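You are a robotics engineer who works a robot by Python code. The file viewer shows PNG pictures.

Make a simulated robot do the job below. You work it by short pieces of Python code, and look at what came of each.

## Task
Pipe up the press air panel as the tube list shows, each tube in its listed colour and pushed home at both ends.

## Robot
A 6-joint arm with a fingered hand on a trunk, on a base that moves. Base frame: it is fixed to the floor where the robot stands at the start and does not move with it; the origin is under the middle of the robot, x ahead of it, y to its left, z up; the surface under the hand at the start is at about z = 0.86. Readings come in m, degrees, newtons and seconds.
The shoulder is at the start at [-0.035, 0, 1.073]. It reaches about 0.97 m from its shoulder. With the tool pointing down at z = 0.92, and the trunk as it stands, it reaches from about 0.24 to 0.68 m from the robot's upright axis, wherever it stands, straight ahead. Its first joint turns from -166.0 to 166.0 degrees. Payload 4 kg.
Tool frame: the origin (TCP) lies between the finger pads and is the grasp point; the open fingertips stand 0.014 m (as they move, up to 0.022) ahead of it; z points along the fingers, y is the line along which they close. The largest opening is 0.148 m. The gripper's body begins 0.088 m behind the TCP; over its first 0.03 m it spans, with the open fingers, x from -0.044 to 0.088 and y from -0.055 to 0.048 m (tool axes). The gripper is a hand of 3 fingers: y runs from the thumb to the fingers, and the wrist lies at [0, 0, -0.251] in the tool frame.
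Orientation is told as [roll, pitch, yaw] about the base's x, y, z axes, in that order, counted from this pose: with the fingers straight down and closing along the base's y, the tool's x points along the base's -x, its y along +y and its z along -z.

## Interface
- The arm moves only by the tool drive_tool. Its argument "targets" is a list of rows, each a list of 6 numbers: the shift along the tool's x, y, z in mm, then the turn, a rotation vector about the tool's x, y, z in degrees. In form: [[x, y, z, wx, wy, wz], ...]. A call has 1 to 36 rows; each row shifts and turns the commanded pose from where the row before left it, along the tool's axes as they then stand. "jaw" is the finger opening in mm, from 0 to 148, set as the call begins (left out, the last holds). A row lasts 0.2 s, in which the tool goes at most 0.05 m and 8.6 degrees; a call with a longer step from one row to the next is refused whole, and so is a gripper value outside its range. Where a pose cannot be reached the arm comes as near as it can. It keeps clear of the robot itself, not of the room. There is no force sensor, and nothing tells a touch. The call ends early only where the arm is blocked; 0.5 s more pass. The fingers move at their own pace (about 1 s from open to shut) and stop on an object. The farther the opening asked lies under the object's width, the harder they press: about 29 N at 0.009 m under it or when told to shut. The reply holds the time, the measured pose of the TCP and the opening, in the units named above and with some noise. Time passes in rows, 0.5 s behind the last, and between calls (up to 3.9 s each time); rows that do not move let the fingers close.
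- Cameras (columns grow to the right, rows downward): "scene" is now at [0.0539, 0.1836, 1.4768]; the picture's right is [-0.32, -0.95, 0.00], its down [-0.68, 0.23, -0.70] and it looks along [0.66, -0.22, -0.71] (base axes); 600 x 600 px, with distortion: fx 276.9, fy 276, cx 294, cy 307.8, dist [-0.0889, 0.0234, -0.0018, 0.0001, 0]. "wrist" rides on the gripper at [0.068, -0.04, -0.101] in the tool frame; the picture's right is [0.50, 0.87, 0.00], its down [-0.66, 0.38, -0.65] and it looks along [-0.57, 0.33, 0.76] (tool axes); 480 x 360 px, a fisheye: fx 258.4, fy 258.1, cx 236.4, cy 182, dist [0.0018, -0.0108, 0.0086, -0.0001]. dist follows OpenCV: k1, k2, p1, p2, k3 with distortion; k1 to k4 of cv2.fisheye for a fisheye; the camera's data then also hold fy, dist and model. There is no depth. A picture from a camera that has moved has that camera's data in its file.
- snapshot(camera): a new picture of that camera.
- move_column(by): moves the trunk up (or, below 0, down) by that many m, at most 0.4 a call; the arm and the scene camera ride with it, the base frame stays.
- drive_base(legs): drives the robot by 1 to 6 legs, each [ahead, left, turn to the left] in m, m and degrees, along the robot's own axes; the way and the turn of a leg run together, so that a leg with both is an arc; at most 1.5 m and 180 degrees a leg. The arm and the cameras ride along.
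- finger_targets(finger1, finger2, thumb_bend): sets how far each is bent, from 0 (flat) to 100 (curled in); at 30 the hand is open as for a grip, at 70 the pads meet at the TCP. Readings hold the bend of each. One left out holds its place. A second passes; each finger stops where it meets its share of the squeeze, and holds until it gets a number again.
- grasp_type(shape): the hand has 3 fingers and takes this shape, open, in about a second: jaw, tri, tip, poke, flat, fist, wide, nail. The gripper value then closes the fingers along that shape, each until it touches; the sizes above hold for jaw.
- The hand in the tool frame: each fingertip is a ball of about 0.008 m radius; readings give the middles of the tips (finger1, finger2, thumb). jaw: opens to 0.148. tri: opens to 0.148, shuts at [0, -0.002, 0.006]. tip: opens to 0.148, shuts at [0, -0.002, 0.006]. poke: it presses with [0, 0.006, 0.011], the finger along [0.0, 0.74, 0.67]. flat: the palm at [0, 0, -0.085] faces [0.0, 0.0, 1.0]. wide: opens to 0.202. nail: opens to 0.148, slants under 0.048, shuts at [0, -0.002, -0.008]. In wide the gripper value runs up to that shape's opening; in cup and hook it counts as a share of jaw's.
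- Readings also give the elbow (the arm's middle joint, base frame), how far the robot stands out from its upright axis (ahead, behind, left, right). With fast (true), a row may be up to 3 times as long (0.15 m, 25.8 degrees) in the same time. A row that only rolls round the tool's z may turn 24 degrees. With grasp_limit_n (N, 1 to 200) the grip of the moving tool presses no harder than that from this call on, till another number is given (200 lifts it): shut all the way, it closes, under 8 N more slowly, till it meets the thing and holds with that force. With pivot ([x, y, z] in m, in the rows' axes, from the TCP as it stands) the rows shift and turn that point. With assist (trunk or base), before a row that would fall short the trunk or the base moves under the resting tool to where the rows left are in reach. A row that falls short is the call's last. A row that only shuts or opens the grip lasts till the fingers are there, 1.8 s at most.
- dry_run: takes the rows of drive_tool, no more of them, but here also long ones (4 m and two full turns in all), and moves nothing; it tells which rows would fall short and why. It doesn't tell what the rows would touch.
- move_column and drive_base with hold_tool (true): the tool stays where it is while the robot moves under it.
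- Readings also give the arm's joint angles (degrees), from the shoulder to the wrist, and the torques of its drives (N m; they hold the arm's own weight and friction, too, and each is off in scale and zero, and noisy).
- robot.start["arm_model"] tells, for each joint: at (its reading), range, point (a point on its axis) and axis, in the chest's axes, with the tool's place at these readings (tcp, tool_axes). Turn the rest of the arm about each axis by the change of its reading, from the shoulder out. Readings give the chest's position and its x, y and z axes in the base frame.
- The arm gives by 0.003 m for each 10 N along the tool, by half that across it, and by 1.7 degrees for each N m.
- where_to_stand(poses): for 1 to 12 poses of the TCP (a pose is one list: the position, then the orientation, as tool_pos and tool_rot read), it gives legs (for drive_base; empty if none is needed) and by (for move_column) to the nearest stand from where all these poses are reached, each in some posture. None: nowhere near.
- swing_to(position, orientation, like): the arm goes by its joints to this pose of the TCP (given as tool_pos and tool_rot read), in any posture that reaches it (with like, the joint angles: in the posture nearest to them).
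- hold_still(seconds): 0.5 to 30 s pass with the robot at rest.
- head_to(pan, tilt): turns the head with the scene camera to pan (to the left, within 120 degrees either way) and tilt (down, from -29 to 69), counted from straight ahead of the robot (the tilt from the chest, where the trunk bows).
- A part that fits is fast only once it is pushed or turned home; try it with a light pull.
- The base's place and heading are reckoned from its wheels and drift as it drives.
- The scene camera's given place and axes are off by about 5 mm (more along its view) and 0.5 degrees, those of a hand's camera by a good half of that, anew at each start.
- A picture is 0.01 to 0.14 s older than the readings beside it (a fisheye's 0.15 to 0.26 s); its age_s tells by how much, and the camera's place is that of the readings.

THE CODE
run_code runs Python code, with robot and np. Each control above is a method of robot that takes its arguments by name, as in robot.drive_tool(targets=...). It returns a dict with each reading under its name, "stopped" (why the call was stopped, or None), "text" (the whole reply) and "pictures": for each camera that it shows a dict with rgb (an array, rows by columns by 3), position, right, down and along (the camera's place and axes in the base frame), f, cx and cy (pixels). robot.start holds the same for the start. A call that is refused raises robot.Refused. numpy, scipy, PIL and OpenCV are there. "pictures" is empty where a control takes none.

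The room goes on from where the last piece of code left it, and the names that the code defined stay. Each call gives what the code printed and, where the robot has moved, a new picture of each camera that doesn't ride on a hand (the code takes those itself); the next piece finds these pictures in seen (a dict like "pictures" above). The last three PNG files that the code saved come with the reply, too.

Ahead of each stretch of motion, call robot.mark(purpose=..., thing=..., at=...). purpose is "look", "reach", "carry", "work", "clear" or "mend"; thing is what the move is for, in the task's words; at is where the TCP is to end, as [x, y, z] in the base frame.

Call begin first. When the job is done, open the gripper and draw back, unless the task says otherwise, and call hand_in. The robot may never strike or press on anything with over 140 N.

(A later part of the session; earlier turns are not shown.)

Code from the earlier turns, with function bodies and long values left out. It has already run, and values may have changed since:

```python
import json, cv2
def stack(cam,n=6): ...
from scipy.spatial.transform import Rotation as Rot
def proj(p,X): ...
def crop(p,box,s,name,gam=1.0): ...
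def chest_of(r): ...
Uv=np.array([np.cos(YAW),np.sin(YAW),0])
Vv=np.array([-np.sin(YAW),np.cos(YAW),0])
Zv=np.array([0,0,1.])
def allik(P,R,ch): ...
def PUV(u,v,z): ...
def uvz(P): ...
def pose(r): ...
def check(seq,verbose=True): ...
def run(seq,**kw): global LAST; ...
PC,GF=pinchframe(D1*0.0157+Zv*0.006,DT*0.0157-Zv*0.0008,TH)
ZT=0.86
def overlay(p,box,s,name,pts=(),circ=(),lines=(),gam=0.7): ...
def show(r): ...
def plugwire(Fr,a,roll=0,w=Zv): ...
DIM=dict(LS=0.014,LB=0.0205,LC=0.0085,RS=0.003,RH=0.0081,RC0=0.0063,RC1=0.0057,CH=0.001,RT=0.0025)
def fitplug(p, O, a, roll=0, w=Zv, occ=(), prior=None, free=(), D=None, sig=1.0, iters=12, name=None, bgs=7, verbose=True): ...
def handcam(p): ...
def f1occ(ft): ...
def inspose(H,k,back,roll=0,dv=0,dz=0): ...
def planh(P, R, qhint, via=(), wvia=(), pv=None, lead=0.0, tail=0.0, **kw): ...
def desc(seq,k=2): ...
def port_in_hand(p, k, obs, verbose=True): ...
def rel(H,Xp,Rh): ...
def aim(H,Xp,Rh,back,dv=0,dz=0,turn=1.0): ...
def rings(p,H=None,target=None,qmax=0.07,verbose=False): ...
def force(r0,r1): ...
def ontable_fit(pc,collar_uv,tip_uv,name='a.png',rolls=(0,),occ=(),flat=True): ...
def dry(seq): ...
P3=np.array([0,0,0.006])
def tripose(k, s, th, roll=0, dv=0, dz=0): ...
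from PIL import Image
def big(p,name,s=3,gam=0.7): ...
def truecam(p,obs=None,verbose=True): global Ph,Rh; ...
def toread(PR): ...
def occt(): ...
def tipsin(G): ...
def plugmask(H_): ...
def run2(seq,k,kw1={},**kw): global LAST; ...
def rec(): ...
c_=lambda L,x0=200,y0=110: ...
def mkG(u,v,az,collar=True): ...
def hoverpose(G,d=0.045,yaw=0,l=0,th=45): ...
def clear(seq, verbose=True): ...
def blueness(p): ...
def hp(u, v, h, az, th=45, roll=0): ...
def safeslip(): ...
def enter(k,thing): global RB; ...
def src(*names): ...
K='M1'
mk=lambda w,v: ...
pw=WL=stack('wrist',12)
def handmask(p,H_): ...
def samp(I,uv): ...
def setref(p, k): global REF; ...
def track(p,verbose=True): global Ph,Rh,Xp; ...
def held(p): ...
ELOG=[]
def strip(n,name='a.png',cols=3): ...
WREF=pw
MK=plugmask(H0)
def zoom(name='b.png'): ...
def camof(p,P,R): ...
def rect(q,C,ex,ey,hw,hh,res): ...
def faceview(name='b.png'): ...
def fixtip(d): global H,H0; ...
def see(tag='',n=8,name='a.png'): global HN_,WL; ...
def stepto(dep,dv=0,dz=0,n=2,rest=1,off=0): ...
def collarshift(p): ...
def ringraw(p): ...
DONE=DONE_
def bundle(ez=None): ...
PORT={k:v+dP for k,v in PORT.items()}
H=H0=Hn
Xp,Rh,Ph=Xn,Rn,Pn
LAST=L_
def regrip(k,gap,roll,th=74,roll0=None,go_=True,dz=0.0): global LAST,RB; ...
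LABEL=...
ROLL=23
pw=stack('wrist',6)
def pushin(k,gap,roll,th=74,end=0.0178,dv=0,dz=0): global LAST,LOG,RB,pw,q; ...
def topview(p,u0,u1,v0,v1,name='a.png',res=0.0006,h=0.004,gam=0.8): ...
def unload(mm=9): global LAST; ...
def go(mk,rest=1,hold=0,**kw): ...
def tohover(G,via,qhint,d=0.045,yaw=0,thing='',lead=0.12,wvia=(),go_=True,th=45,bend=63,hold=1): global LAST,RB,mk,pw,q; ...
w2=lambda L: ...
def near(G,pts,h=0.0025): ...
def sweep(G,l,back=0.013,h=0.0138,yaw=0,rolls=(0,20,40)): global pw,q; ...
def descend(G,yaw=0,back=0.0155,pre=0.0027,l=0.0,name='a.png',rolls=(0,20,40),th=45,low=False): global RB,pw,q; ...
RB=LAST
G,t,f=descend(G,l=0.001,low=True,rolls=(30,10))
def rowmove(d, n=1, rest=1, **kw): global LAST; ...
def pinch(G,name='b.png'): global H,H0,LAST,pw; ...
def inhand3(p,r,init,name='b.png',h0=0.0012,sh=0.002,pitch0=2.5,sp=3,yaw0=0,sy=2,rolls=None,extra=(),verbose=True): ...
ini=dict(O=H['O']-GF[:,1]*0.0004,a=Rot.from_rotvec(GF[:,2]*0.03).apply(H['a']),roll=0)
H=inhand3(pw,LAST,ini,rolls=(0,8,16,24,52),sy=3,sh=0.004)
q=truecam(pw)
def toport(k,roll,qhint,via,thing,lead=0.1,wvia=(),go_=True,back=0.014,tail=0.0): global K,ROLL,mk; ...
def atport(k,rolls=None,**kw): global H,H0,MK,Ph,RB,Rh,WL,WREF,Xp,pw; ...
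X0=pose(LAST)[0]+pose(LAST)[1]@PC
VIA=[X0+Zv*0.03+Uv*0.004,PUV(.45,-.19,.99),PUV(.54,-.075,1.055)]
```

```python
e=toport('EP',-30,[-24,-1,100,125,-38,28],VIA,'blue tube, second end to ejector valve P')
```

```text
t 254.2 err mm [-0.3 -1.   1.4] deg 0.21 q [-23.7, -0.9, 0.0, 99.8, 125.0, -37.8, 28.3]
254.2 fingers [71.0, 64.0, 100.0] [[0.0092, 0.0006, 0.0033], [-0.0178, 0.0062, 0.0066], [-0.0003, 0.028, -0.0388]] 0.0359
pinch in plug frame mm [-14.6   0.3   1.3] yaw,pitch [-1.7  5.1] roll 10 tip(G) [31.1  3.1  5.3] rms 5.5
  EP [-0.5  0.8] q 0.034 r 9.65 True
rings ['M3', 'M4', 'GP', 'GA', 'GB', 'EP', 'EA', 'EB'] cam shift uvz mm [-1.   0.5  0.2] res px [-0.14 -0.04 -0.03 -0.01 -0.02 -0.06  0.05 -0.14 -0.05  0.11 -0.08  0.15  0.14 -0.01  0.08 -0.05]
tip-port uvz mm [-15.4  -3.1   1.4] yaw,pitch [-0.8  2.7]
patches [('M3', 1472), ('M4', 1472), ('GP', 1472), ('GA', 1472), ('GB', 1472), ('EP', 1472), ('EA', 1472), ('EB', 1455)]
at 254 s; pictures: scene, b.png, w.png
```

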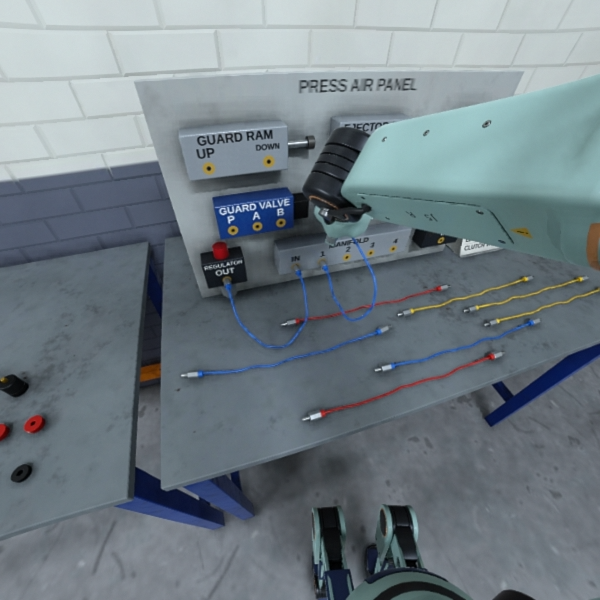

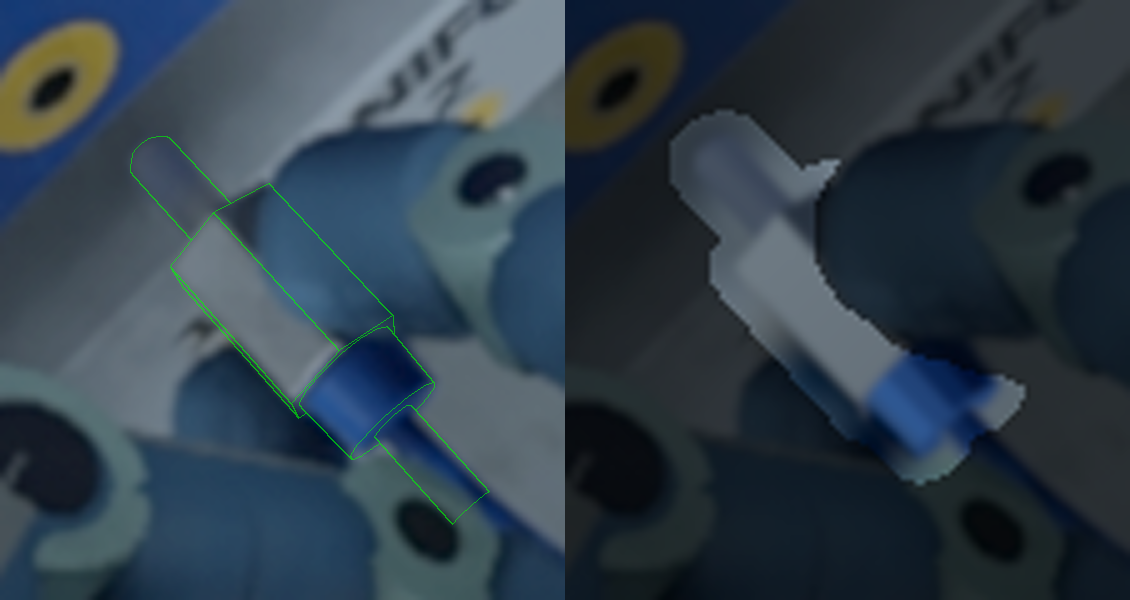

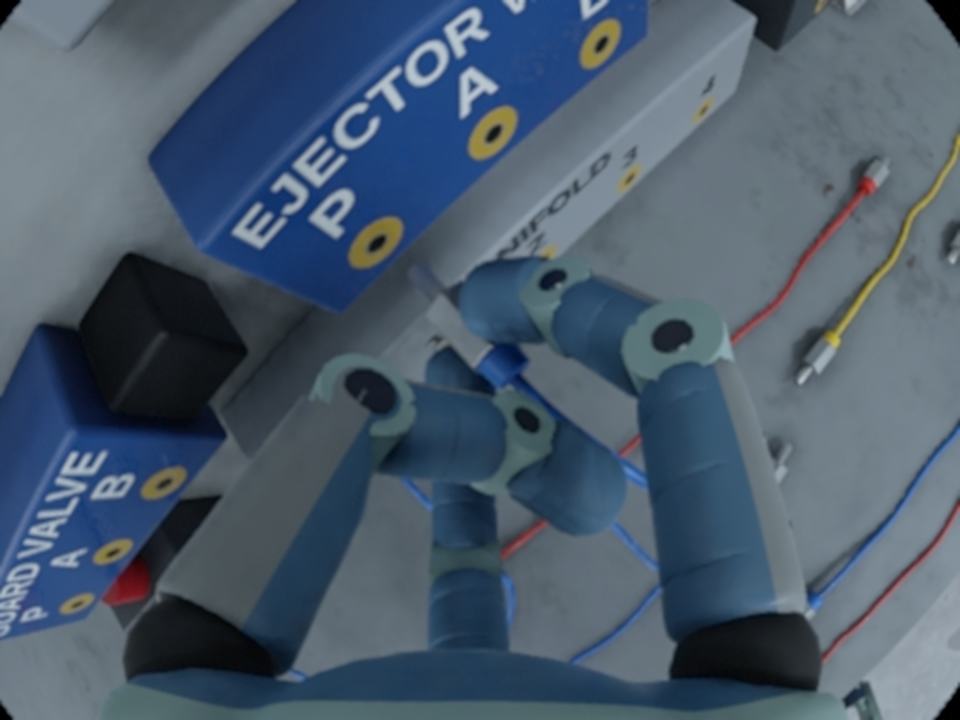

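```python
def see(tag='',n=8,name='a.png'):
    global WL
    WL=stack('wrist',n); track(WL,False); fx=REF.get('fix',np.zeros(3)); s,cc=collarshift(WL)
    eh=uvz(Rh@(H0['tip']+fx-Xp))*1000; f=force(RB,LAST)
    print(tag,'hand',eh.round(1),'collar shift fwd,side',s.round(1),'cc',round(float(cc),3),'depth',round(eh[0]+s[0],1),'F',f)
    c=proj(handcam(WL),H0['O']-H0['a']*0.003)[0].round().astype(int); I=WL['rgb'][c[1]-36:c[1]+36,c[0]-36:c[0]+36].astype(float); I=(255*np.clip(I/np.percentile(I,99.5),0,1)**0.8).astype(np.uint8); I=cv2.resize(I,(400,400),interpolation=cv2.INTER_CUBIC)
    q1=camof(WL,Ph,Rh); J=rect(q1,REF['X'],-Vv,-Zv,0.012,0.012,0.00006)[0][:400,:400]; J=(255*(np.clip(J/J.max(),0,1))**0.8).astype(np.uint8).copy()
    cv2.circle(J,(200,200),52,(0,255,0),1); d=uvz(q1['position']-REF['X'])[1:]; d/=np.linalg.norm(d)
    for r_ in (4,5,6,7): cv2.circle(J,(int(200-d[0]*r_/0.06),int(200-d[1]*r_/0.06)),2,(255,0,0),-1)
    im=np.concatenate([I,J],1); Image.fromarray(im).save(name); ELOG.append((tag,WL,LAST,eh,eh[0]+s[0],s,f,im)); return eh,s,cc,f
def mouth(thing,dep=1.2):
    global RB
    robot.mark(purpose='work',thing=thing,at=aim(H,Xp,Rh,-0.008)[0].tolist())
    seq=[aim(H,Xp,Rh,0.009,turn=0.6),aim(H,Xp,Rh,0.004),aim(H,Xp,Rh,0.001),aim(H,Xp,Rh,-dep*1e-3)]
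    if not dry(seq): raise RuntimeError('dry')
    run(seq+[seq[-1]]); return see('mouth')
r=mouth('blue tube into ejector valve P')
```

```text
t 255.3 err mm [-0.  -1.1 -0.7] deg 0.39 q [-23.3, 2.0, 0.0, 94.7, 130.3, -39.6, 21.6]
mouth hand [ 0.6 -0.2 -0.3] collar shift fwd,side [-0.5 -0.4] cc 0.971 depth 0.1 F [-0.8  0.4  1. ]
at 255 s; pictures: scene, a.png
```

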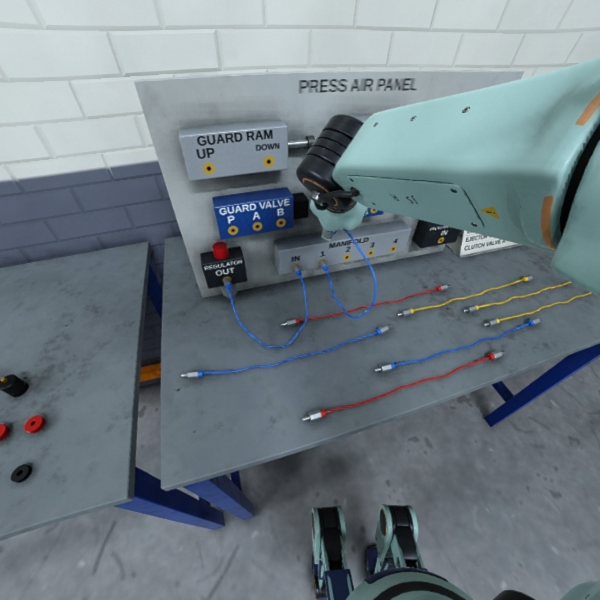

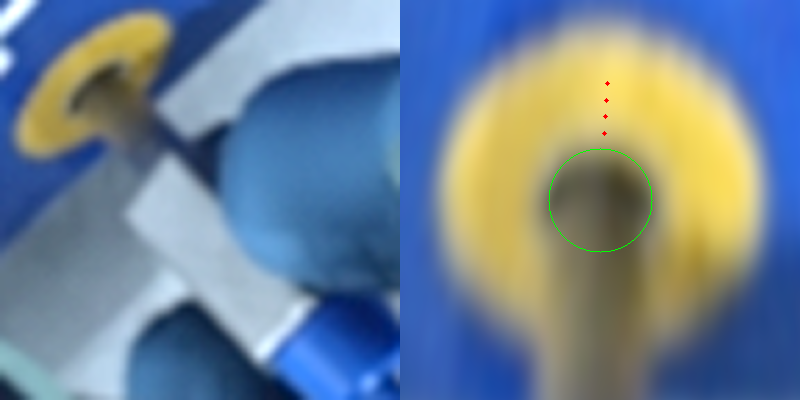

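```python
stepto(3.2); r=see('3.2')
```

```text
t 256.0 err mm [-1.8 -0.3  0.3] deg 0.0 q [-23.2, 2.4, 0.0, 94.2, 130.5, -39.7, 21.4]
3.2 hand [3.4 0.  0.1] collar shift fwd,side [-0.9 -0.1] cc 0.982 depth 2.5 F [0.1 0.5 1.4]
at 256 s; pictures: scene, a.png
```

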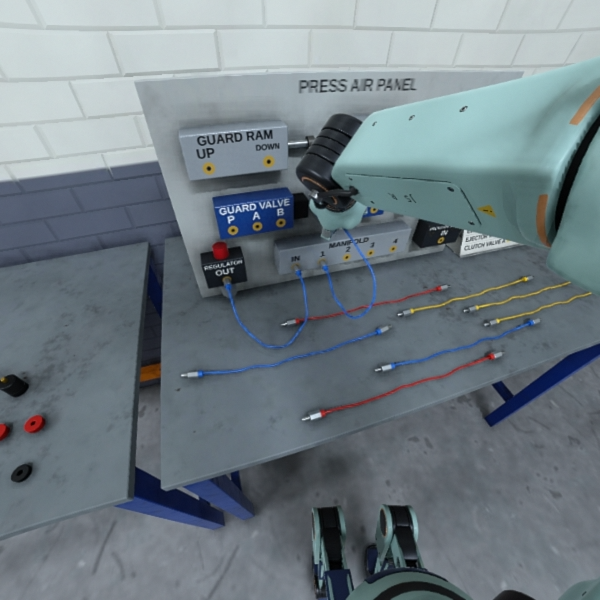

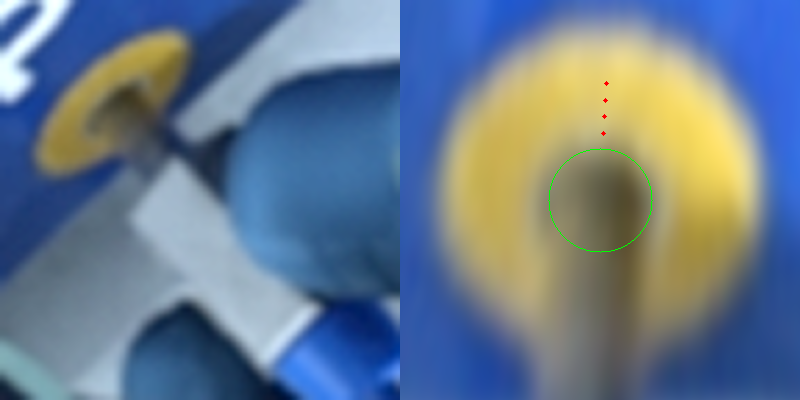

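```python
def deeper(steps=(6.0,8.8),lim=(-2.0,-2.8)):
    for d,l in zip(steps,lim):
        stepto(d,n=3); eh,s,cc,f=see(str(d))
        if s[0]<l or cc<0.9 or abs(s[1])>1.5: print('HALT'); break
    strip(len(steps),cols=1); return eh[0]+s[0]
dep=deeper()
```

```text
t 257.1 err mm [ 0.2  0.5 -0.1] deg 0.0 q [-23.3, 2.6, 0.0, 93.7, 130.7, -39.9, 21.1]
6.0 hand [4.9 0.4 0.9] collar shift fwd,side [-1.5 -0.3] cc 0.979 depth 3.5 F [1.7 0.2 1.7]
t 258.0 err mm [-1.8  0.1  0.9] deg 0.2 q [-23.2, 3.2, 0.0, 93.2, 130.8, -39.9, 21.0]
8.8 hand [ 7.5  0.  -0.3] collar shift fwd,side [-3.3 -1. ] cc 0.931 depth 4.2 F [ 4.8  0.  -0.6]
HALT
at 258 s; pictures: scene, a.png
```

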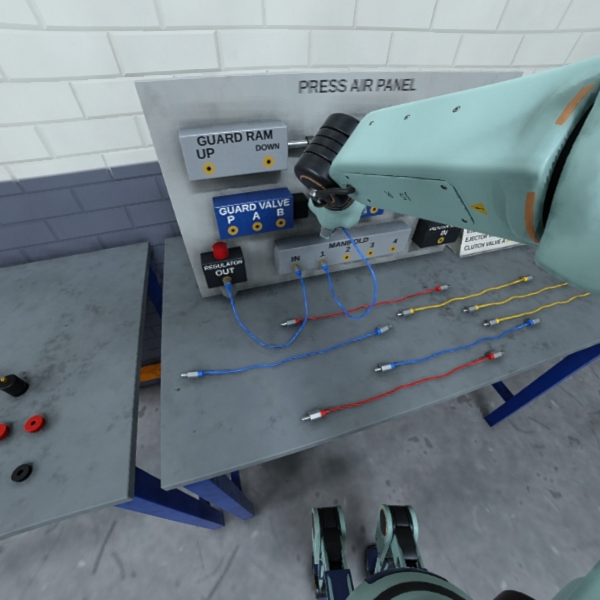

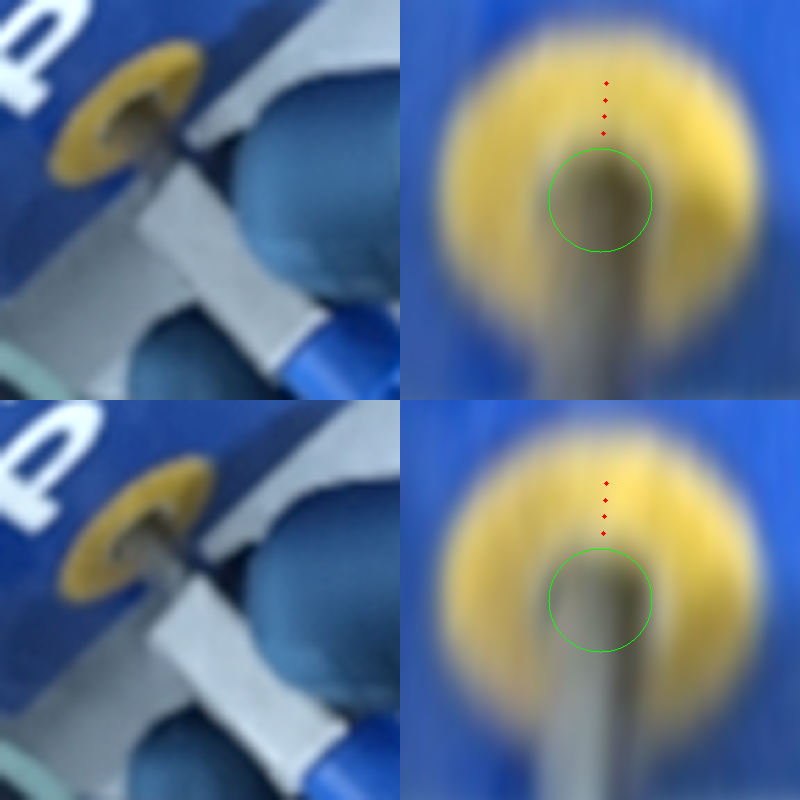

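```python
def tipsrel(l):
    global LAST
    L_=LAST; LAST=l[2]; track(l[1],False); t=(uvz(Ph+np.array(LAST['fingertips'])@Rh.T-REF['X'])*1000); LAST=L_
    print(l[0],'tips uvz',t[:2].round(1).tolist(),'mid',t[:2].mean(0).round(1),l[2]['bend'],l[2]['fingertips'][:2])
for l in ELOG[-4:]: tipsrel(l)
ims=[]
for l in [(0,WREF)]+ELOG[-3:]:
    I=l[1]['rgb'][115:215,195:295].astype(float); I=(255*np.clip(I/np.percentile(I,99.5),0,1)**0.7).astype(np.uint8); I=cv2.resize(I,None,fx=6,fy=6,interpolation=cv2.INTER_CUBIC)
    for x in range(0,600,60):
        for y in range(0,600,60): cv2.circle(I,(x,y),1,(255,0,0),-1)
    ims.append(I)
Image.fromarray(np.concatenate([np.concatenate(ims[:2],1),np.concatenate(ims[2:],1)],0)).save('a.png')
```

```text
mouth tips uvz [[-27.5, -8.9, 10.6], [-29.5, 10.8, -8.9]] mid [-28.5   1.    0.8] [71.0, 64.0, 100.0] [[0.0091, 0.0007, 0.0021], [-0.0178, 0.0062, 0.0066]]
3.2 tips uvz [[-24.7, -7.2, 10.3], [-26.7, 11.0, -8.7]] mid [-25.7   1.9   0.8] [71.0, 64.0, 100.0] [[0.0075, 0.0006, 0.002], [-0.0178, 0.0062, 0.0066]]
6.0 tips uvz [[-23.2, -8.8, 10.2], [-25.2, 11.3, -7.8]] mid [-24.2   1.3   1.2] [71.0, 64.0, 100.0] [[0.0087, 0.0017, 0.0033], [-0.0178, 0.0062, 0.0066]]
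8.8 tips uvz [[-22.8, -9.1, 7.8], [-22.6, 11.0, -9.0]] mid [-22.7   0.9  -0.6] [71.0, 64.0, 100.0] [[0.008, 0.0041, 0.0027], [-0.0178, 0.0062, 0.0066]]
at 258 s; pictures: a.png
```

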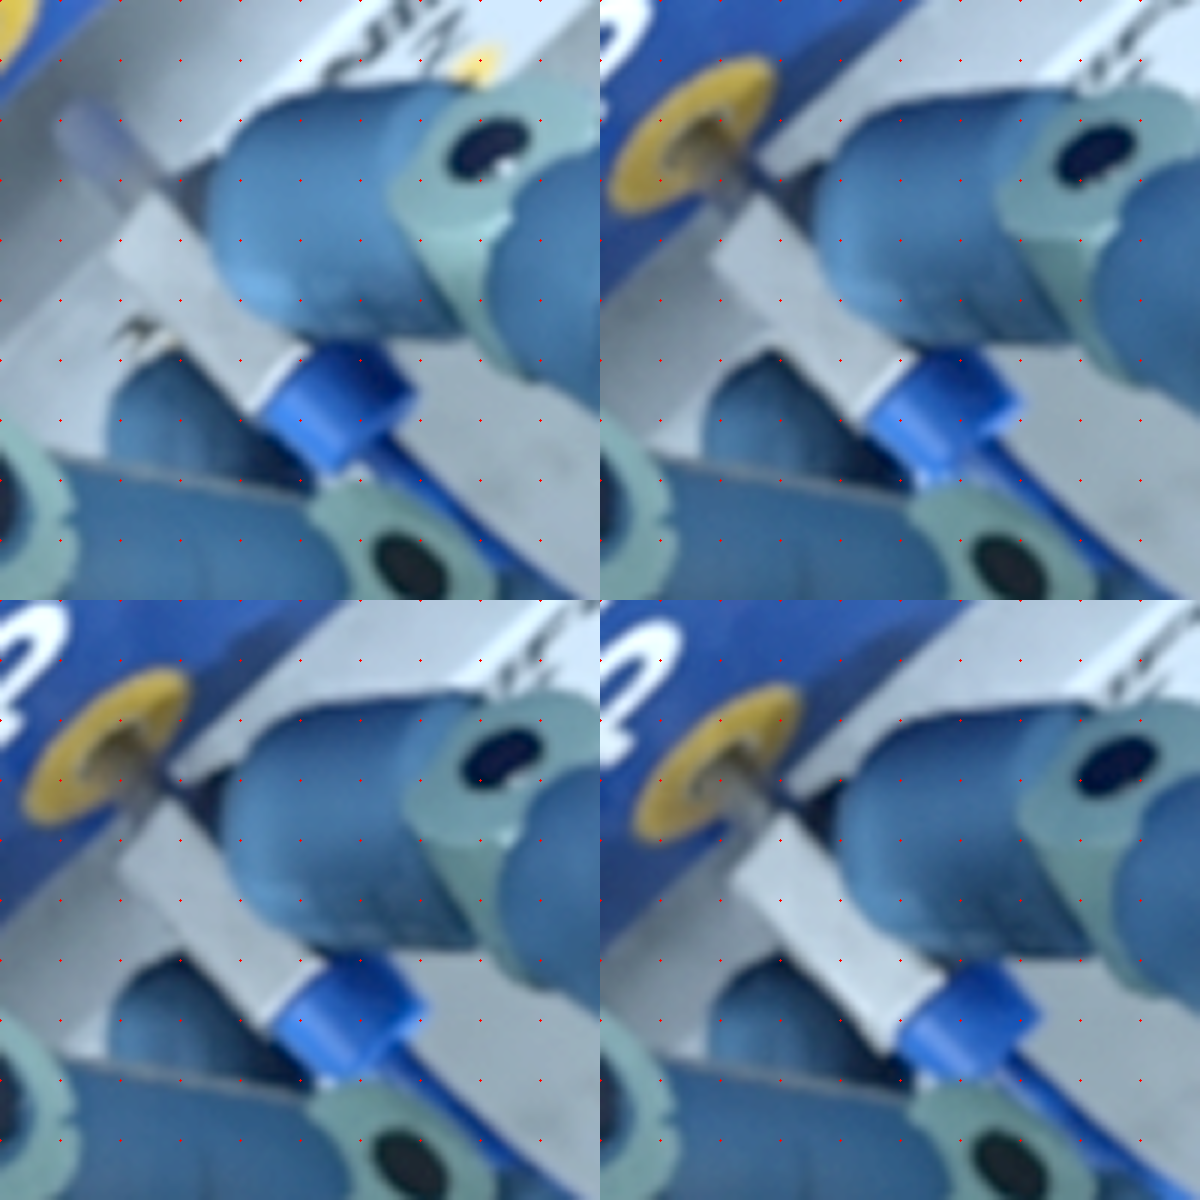

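```python
rowmove(Zv*0.002+Vv*0.0007,n=1,rest=2); r=see('up'); tipsrel(ELOG[-1])
```

```text
up hand [9.3 0.6 1.1] collar shift fwd,side [-2.9 -0.4] cc 0.945 depth 6.4 F [1.  0.4 1.6]
up tips uvz [[-21.0, -8.5, 9.2], [-19.6, 10.9, -8.2]] mid [-20.3   1.2   0.5] [71.0, 64.0, 100.0] [[0.008, 0.0041, 0.0027], [-0.0175, 0.0059, 0.008]]
at 259 s; pictures: scene, a.png
```

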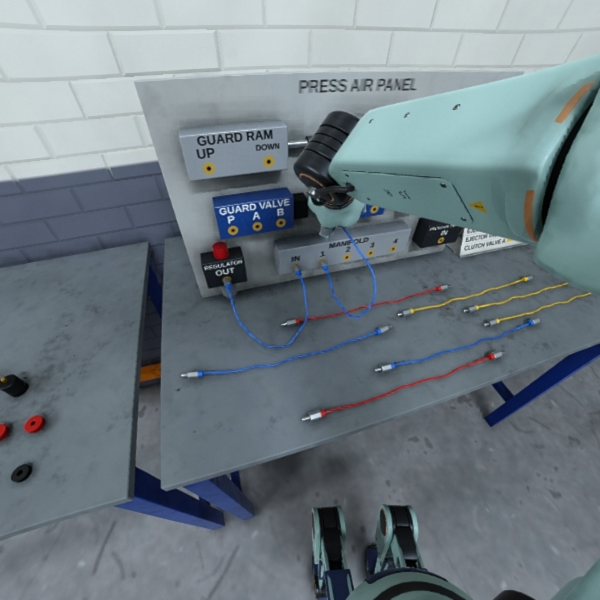

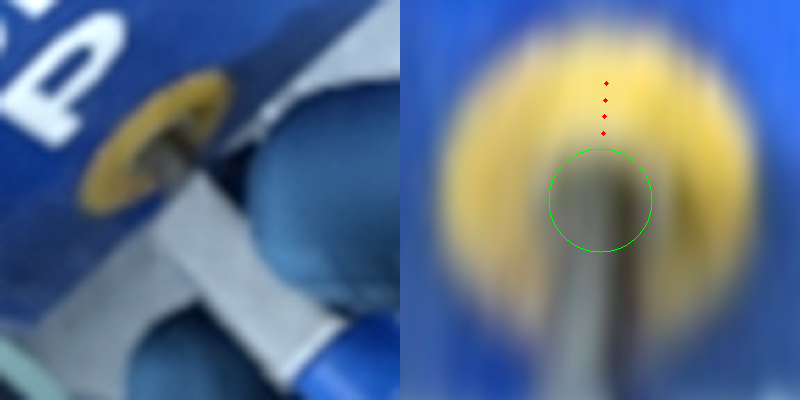

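```python
rowmove(Uv*0.002+Zv*0.0005+Vv*0.0002,n=2,rest=1); r=see('+2')
```

```text
+2 hand [9.8 0.9 1.4] collar shift fwd,side [-3.3 -0.1] cc 0.943 depth 6.6 F [2.1 1.  2.4]
at 260 s; pictures: scene, a.png
```

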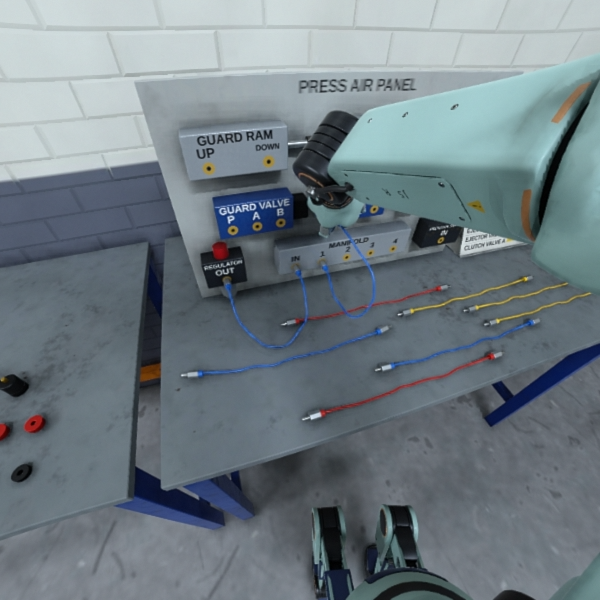

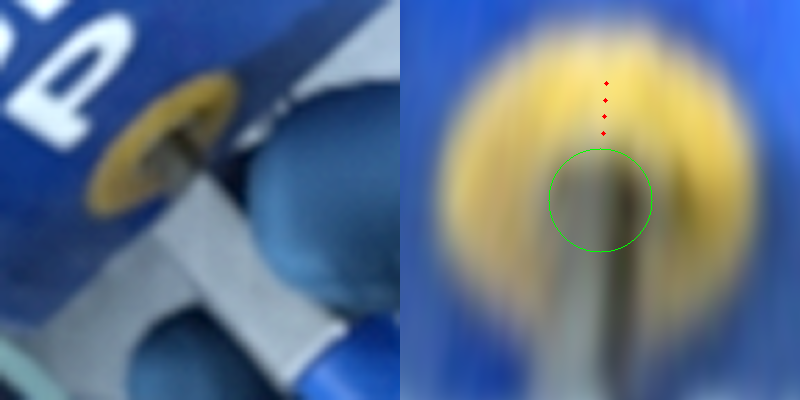

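```python
for ro in (-30,-24): print(ro,allik(*tripose(K,0.038,74,ro),chest_of(LAST)))
print(regrip(K,0.0075,-28,roll0=-30,go_=False))
```

```text
-30 [array([-13.,  -5., 124.,  10., -28., 138.]), array([ -13.,   -5.,  124., -170.,   28.,  -42.])]
-24 [array([-12.,  -5., 123.,   5., -26., 149.]), array([ -12.,   -5.,  123., -175.,   26.,  -31.])]
rows 9 ok False ikerr 0.0 qend [-13.  -5. 124.   9. -27. 142.] min [-23.  -7.  92.   8. -40.  21.] max [-13.   4. 124. 131. -17. 142.] step [ 2.  5.  9. 28.  7. 28.] zmin 1.0216 umax 0.5897
panel clearance mm 35.1 (0, 'f21')
False
at 260 s; pictures: scene
```

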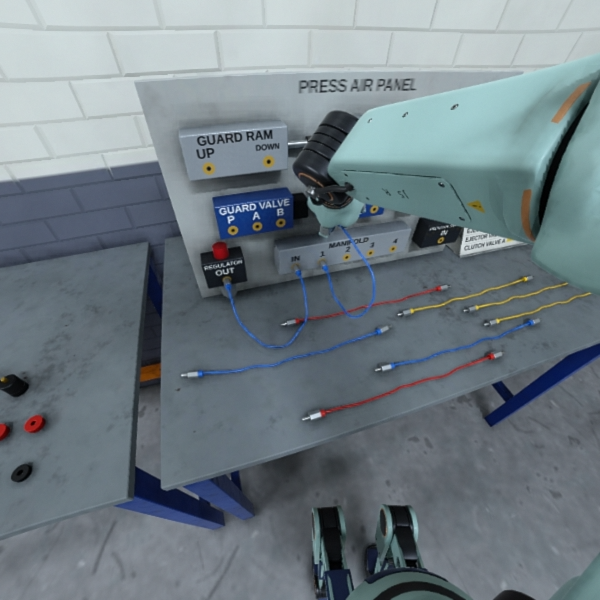

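```python
def regrip(k,gap,roll,th=74,roll0=None,go_=True,dz=0.0):
    global LAST,RB,pw,q,ROLL,THR
    s=gap+0.031; roll0=ROLL if roll0 is None else roll0
    T=lambda s_,th_,ro,dz_: toread(tripose(k,s_,th_,ro,dz=dz_))
    A=[T(s-0.005,45,roll0,0.005),T(s+0.004,46,roll0,0.008)]
    for sd in (6.0,5.0,4.2,3.5,2.8):
        n=int(np.ceil(np.hypot(th-46,roll-roll0)/sd)); B=[T(s+0.004+0.003*np.sin(np.pi*f),46+(th-46)*f,roll0+(roll-roll0)*f,0.008*(1-f**3)+dz) for f in np.arange(1,n+1)/n]+[T(s,th,roll,dz)]
        seq=A+B
        if check(seq,False): break
    ok=check(seq,not go_) and clear(seq,False)>0.004 and dry(seq)
    if not ok: check(seq); raise RuntimeError('regrip path')
    if not go_: return ok
    robot.mark(purpose='work',thing='push the plug home in '+LABEL[k],at=tripose(k,0.029,th,roll)[0].tolist())
    LAST=robot.finger_targets(finger1=60,finger2=60)
    run2(seq+[seq[-1]],2,jaw=30); ROLL=roll; THR=th
    pw=stack('wrist',6); o=rings(pw); o.pop(k,None); q=truecam(pw,o); print('P3',(uvz(Ph+Rh@P3-PORT[k])*1000).round(1))
    overlay(q,(185,100,295,210),6,'c.png',lines=plugwire(PORT[k]-Uv*gap,Uv,20)+[[PORT[k]+0.0095*(np.cos(t)*Vv+np.sin(t)*Zv) for t in np.linspace(0,6.283,30)]],gam=0.55)
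regrip(K,0.0075,-28)
```

```text
t 263.5 err mm [ 0.3 -1.5 -0.2] deg 0.41 q [-13.0, -5.0, 0.0, 123.4, 9.2, -26.2, 141.3]
rings ['M3', 'M4', 'EA', 'EB'] true-read uvz mm [-0.4 -0.5 -0.1] deg 0.25
P3 [-37.9  -0.4  -0.8]
at 264 s; pictures: scene, c.png
```

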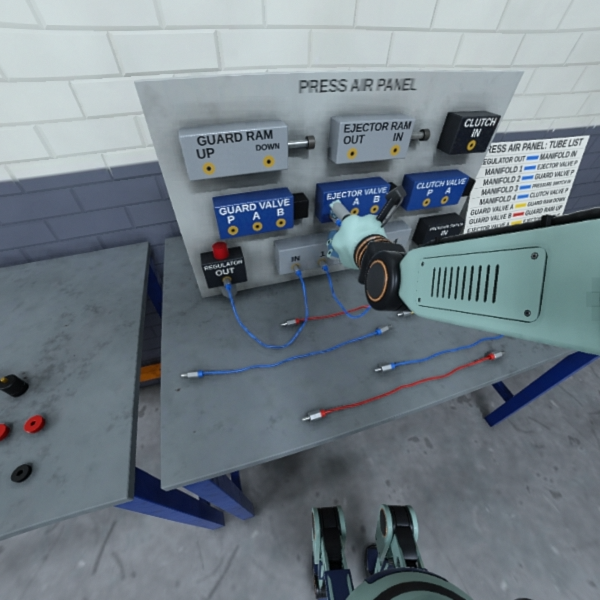

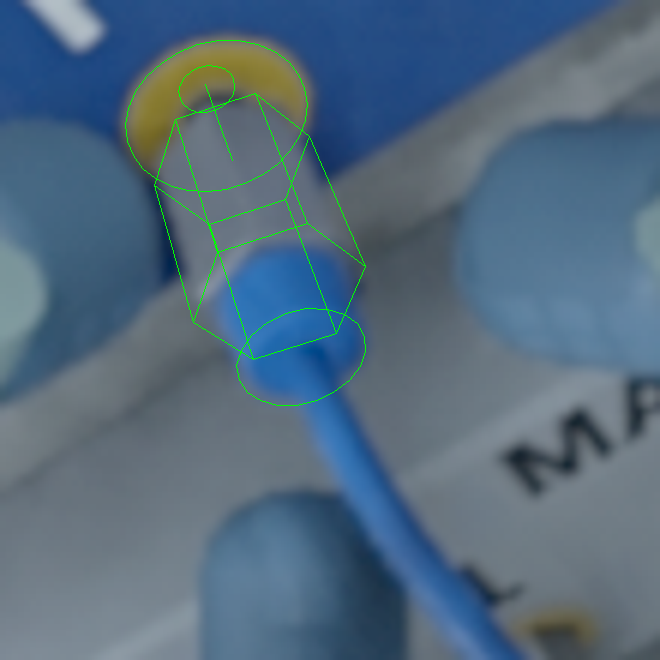

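```python
def pushin(k,gap,end=0.0175,dv=0,dz=0):
    global LAST,RB,pw,q
    T=lambda s_: toread(tripose(k,s_,THR,ROLL,dv=dv,dz=dz)); s=gap+0.0305
    A=[T(s),T(s)]; B=[T(x) for x in np.linspace(s,end,7)[1:]]
    if not dry(A+B): raise RuntimeError('dry')
    RB=LAST; run(A+B+[B[-1]]*2,jaw=0); return seated(k)
def seated(k):
    global pw,q
    f=force(RB,LAST); show(LAST); pw=stack('wrist',6); o=rings(pw); o.pop(k,None); q=truecam(pw,o,False)
    print('F',f,'P3',(uvz(Ph+Rh@P3-PORT[k])*1000).round(1),'tips u',(uvz(Ph+np.array(LAST['fingertips'])@Rh.T-PORT[k])*1000).round(1)[:,0])
    overlay(q,(195,110,285,200),7,'c.png',lines=plugwire(PORT[k]-Uv*0.001,Uv,20)[:1]+[[PORT[k]+0.0095*(np.cos(t)*Vv+np.sin(t)*Zv) for t in np.linspace(0,6.283,30)]],gam=0.55); return f
f=pushin(K,0.007)
```

```text
t 265.7 err mm [-11.4  -1.    2.5] deg 0.33 q [-13.4, -3.4, 0.0, 121.4, 10.4, -26.1, 140.2]
265.7 jaw [69.0, 69.0, 69.0] [[0.0089, 0.0077, 0.0049], [-0.009, 0.0072, 0.0056], [0.0007, -0.0042, 0.0011]] 0.0106
F [24.7 -1.7 -5.1] P3 [-28.6   0.7   1.5] tips u [-31.8 -30.9 -32.1]
at 266 s; pictures: scene, c.png
```

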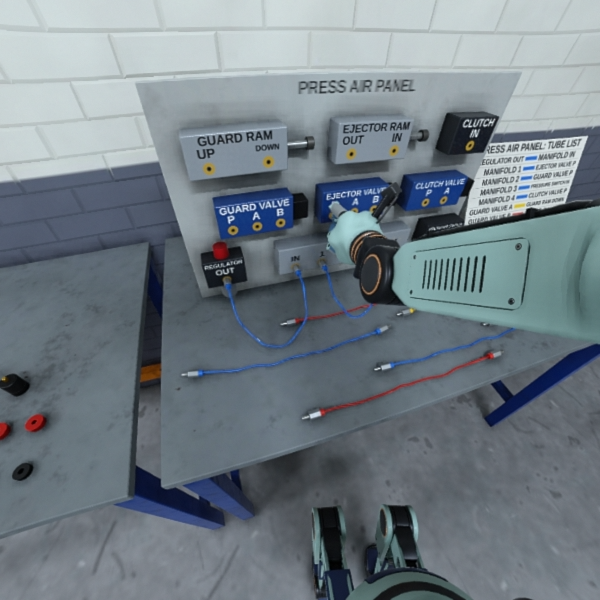

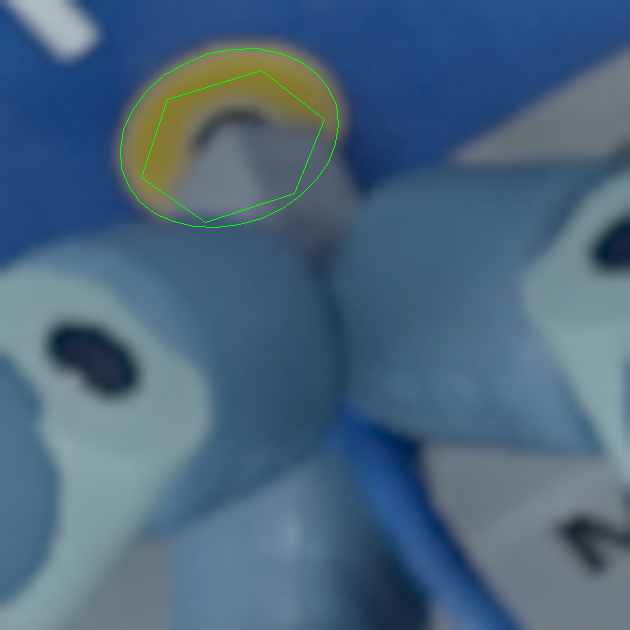

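```python
rowmove(Zv*0.0037+Vv*0.0018,n=2,rest=2); f=seated(K)
```

```text
266.6 jaw [69.0, 69.0, 69.0] [[0.0089, 0.0077, 0.0049], [-0.009, 0.0072, 0.0056], [0.0009, -0.0036, 0.0015]] 0.0092
F [11.5 -0.3 -0.5] P3 [-23.    1.4   3.8] tips u [-26.2 -25.3 -26.3]
at 267 s; pictures: scene, c.png
```

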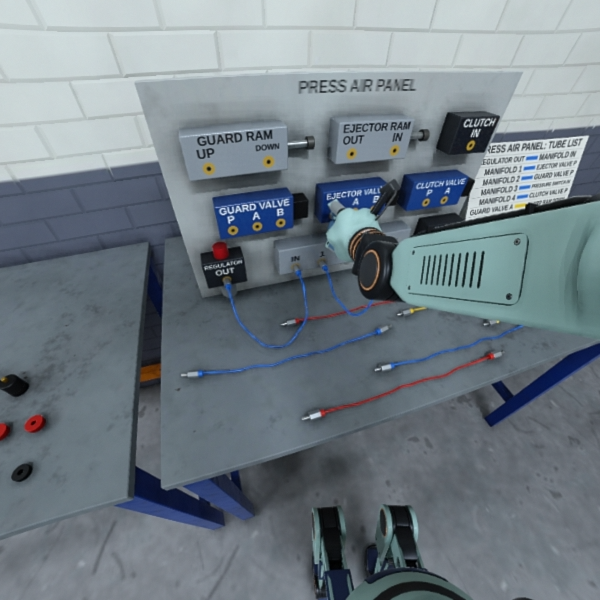

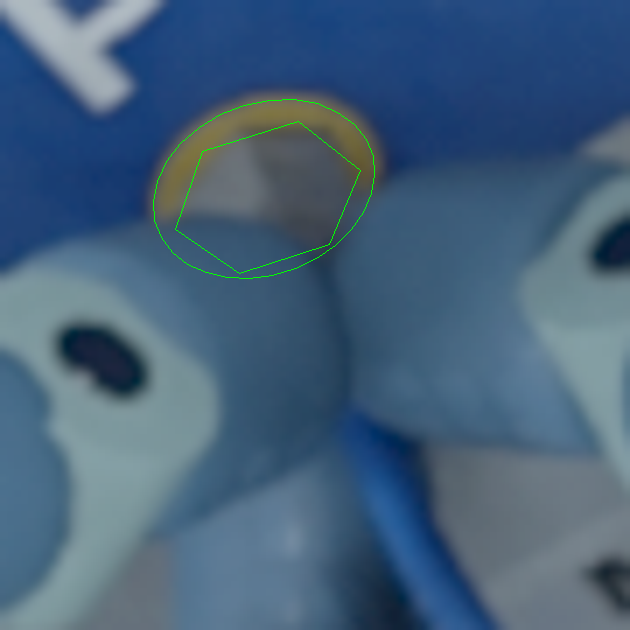

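```python
rowmove(Uv*0.0055,n=2,rest=2); f=seated(K)
ps=stack('scene',6); topview(ps,0.26,0.64,-0.62,0.32,res=0.0007)
```

```text
267.5 jaw [69.0, 69.0, 69.0] [[0.0089, 0.0077, 0.0049], [-0.009, 0.0072, 0.0056], [0.0009, -0.0036, 0.0015]] 0.0092
F [23.5 -0.5 -1.4] P3 [-22.8   1.5   4. ] tips u [-26.  -25.1 -26.1]
at 268 s; pictures: scene, c.png, a.png
```

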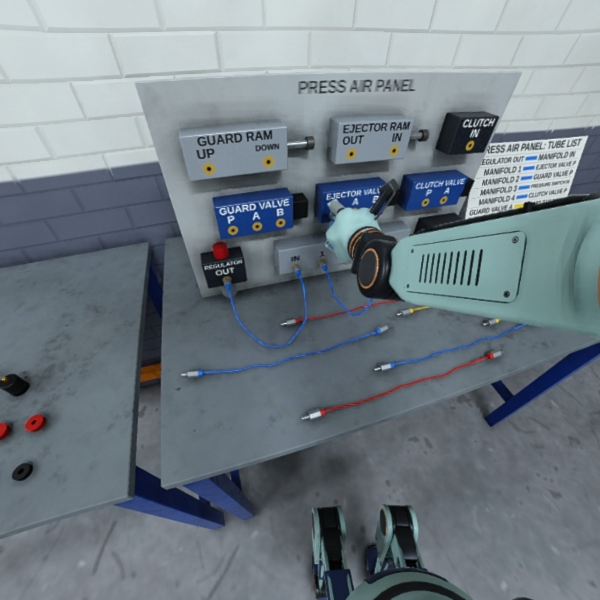

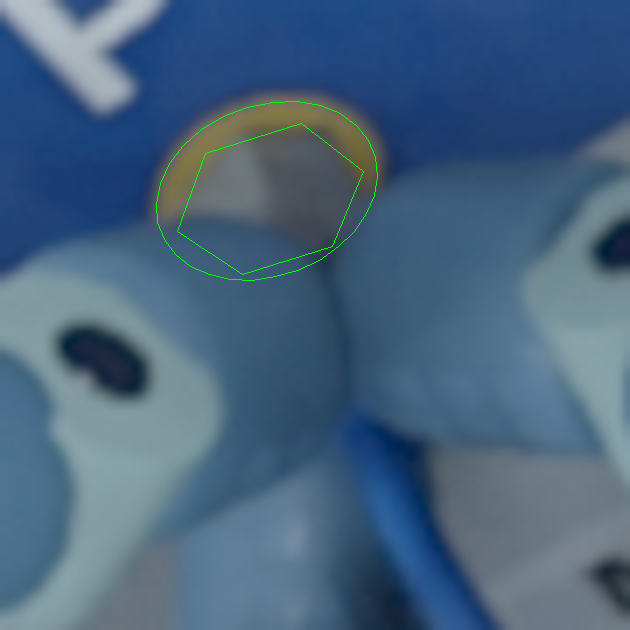

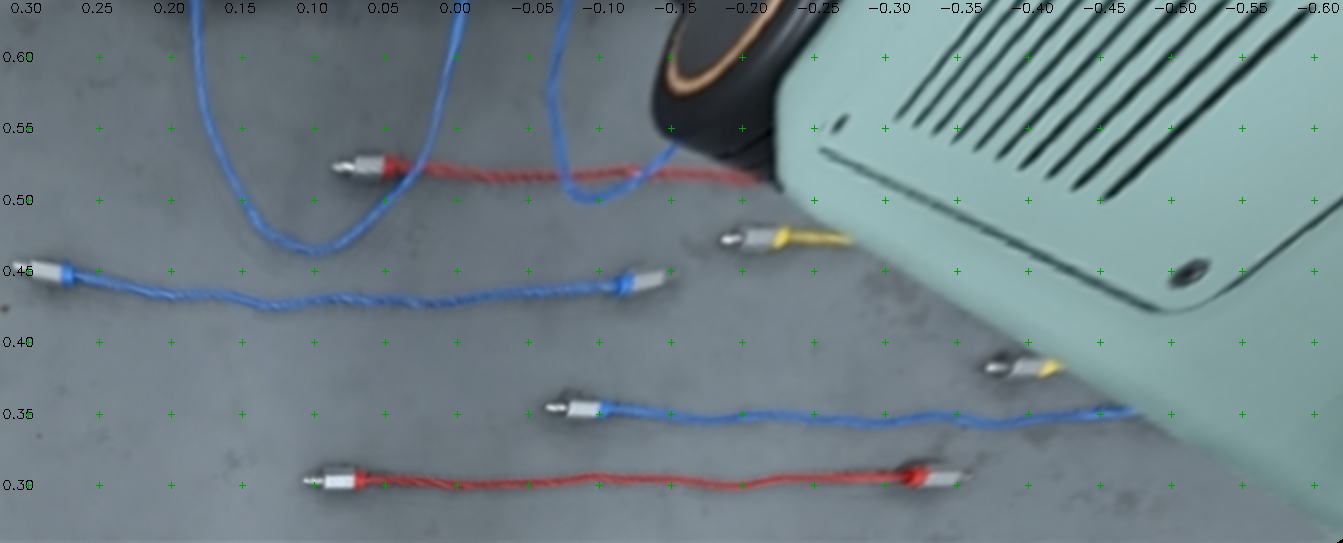

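```python
DONE.add('EP')
G=mkG(.440,-.116,-82); s=allik(*hoverpose(G),chest_of(LAST)); print(s)
def leave(extra):
    X0=pose(LAST)[0]+pose(LAST)[1]@PC; up=Zv*np.cos(np.radians(ROLL))-Vv*np.sin(np.radians(ROLL))
    return [X0-Uv*0.022+up*0.006,X0-Uv*0.062+up*0.028]+list(extra)
qh=[x for x in s if x[4]<0][0]
if tohover(G,leave([PUV(.45,-.085,1.03)]),qh,lead=0.15,go_=False):
    unload(10); tohover(G,leave([PUV(.45,-.085,1.03)]),qh,lead=0.15,thing='blue tube for manifold 2')
```

```text
[array([-27.,  10., 111., -58.,  66., -55.]), array([-27.,  10., 111., 122., -66., 125.])]
[ 0.587 -0.059  1.062] az 14 el 25 roll -28
[ 0.551 -0.051  1.08 ] az 7 el 30 roll -21
[ 0.516 -0.048  1.082] az -9 el 33 roll -9
[ 0.474 -0.068  1.059] az -25 el 30 roll -1
[ 0.45  -0.085  1.029] az -39 el 24 roll 4
[ 0.444 -0.092  0.997] az -52 el 16 roll 6
[ 0.44  -0.097  0.962] az -64 el 9 roll 5
[ 0.438 -0.1    0.924] az -76 el 3 roll 2
[ 0.438 -0.1    0.905] az -82 el 0 roll 0
[ 0.438 -0.1    0.905] az -82 el 0 roll 0
rows 17 ok True ikerr 0.0 qend [-27.  10. 111. 122. -66. 125.] min [-31. -16. 111.  12. -66. 125.] max [-14.  10. 137. 122. -25. 139.] step [3. 4. 4. 9. 3. 1.] zmin 0.8951 umax 0.5948
panel clearance mm 42.6 (0, 't2')
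unloaded F [ 1.6 -2.5 -1. ]
t 272.7 err mm [ 1.9 -0.3 -0.2] deg 0.32 q [-27.3, 9.6, 0.0, 111.1, 122.1, -66.3, 125.8]
rings ['M3', 'M4', 'PS'] true-read uvz mm [-1.9  0.4 -0.8] deg 0.15
at 274 s; pictures: scene, w.png
```

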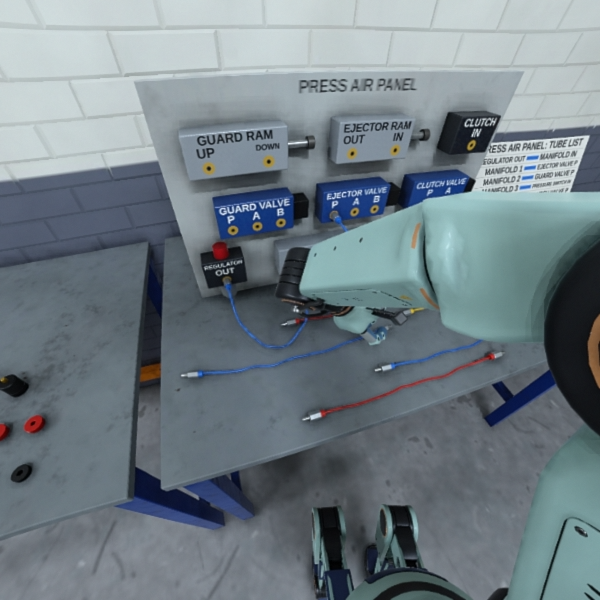

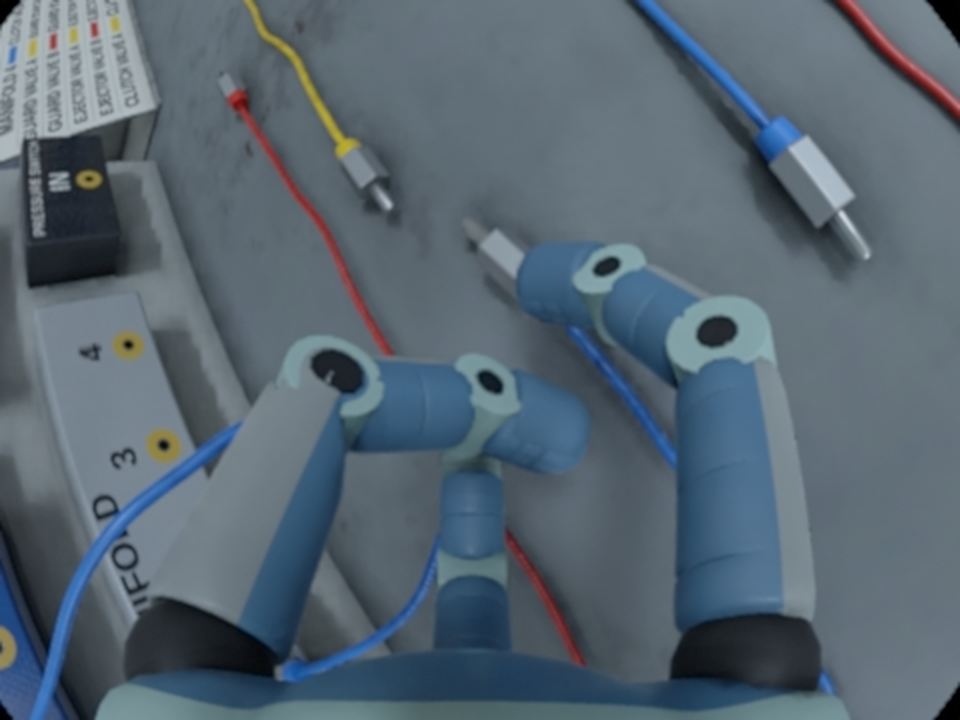

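```python
show(LAST); G=ontable_fit(q,w2([(541,295)])[0],w2([(468,224)])[0],occ=occt(),rolls=(0,20,40)); t=tipsin(G); print(LAST['text'][-400:])
```

```text
273.7 fingers [63.0, 63.0, 100.0] [[0.0179, 0.0105, 0.0064], [-0.0176, 0.0099, 0.0061], [-0.0005, 0.0269, -0.0342]] 0.032
len 0.0382 O uvz [ 0.4431 -0.1366  0.8684] az -78.2 init az -80.2 roll 32 rms 1.9
tips in plug frame (fwd,left,up) [[-39.3, -15.8, 33.1], [-36.7, 19.6, 33.8]] hand yaw vs plug -3.9
11.1, 122.1, -66.3, 125.8]
joint torques: [-1.69, -20.65, -0.16, -7.2, -0.47, -0.15, -0.07]
elbow: [0.1299, 0.0467, 1.2933]
trunk travel left (down, up): [-0.106, 0.211]
robot x, y, heading: [-0.0019, 0.0012, 0.3]
stands out: [0.487, 0.318, 0.334, 0.26]
chest position: [-0.0623, 0.0005, 0.9612]
chest axes: [[0.9769, 0.0, -0.2135], [0.0, 1.0, 0.0], [0.2135, 0.0, 0.9769]]
head pan, tilt: [0.1, 47.1]
at 274 s; pictures: a.png
```

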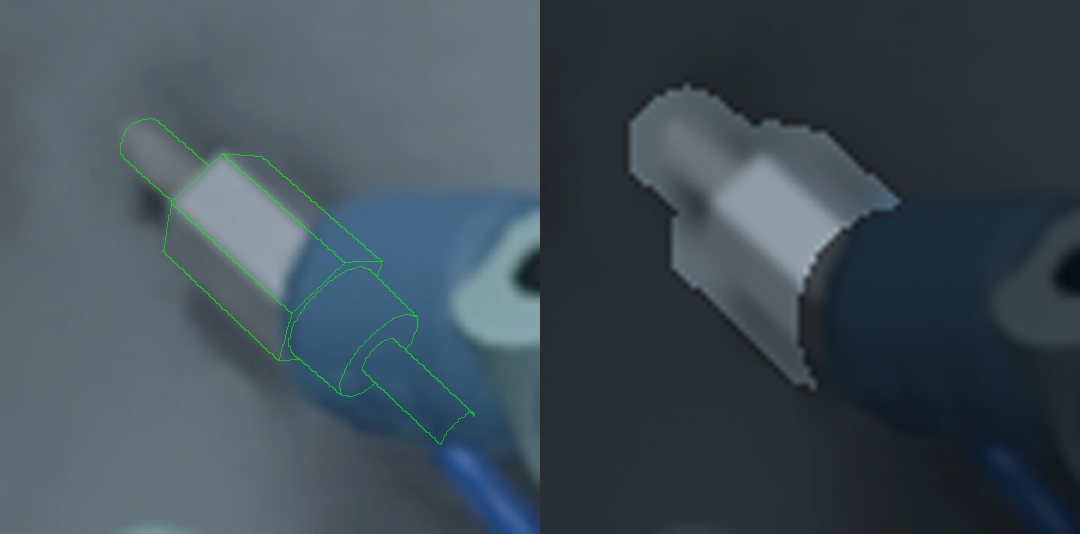

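```python
def pick(G,pre=0.0035,**kw):
    G,t,f=descend(G,pre=pre,rolls=(G['roll'],),**kw); c=t[:2].mean(0)
    if abs(c[1])<1.8 and -18<c[0]<-13.5 and -12<f[2]<-4.5 and abs(t[0,2]-t[1,2])<1.6: pinch(G)
    else: print('NOT CLOSED')
    return G
G=pick(G)
```

```text
t 275.7 err mm [1.  0.  3.3] deg 0.43 q [-23.7, 11.2, 0.0, 115.0, 116.6, -58.7, 127.2]
bench force [ -0.7  -0.4 -10.9]
rings ['M3', 'M4', 'PS'] true-read uvz mm [-2.1  0.7 -1.8] deg 0.23
len 0.042 O uvz [ 0.4432 -0.1367  0.8684] az -78.8 init az -78.3 roll 35 rms 3.8
tips in plug frame (fwd,left,up) [[-15.6, -17.2, 0.4], [-16.2, 17.9, -0.5]] hand yaw vs plug 0.9
276.5 fingers [66.0, 66.0, 100.0] [[0.0136, 0.0051, 0.0062], [-0.0128, 0.0059, 0.0066], [0.0001, 0.0281, -0.0376]] 0.0366
277.4 fingers [68.0, 68.0, 100.0] [[0.0128, 0.0016, 0.0044], [-0.0132, 0.0018, 0.0052], [0.0001, 0.0281, -0.0376]] 0.0369
pinch in plug frame mm [-15.1   0.4   2.8] yaw,pitch [-2.   5.3] roll 22 tip(G) [32.9 -1.2  5.2] rms 3.71
at 277 s; pictures: scene, a.png, b.png
```

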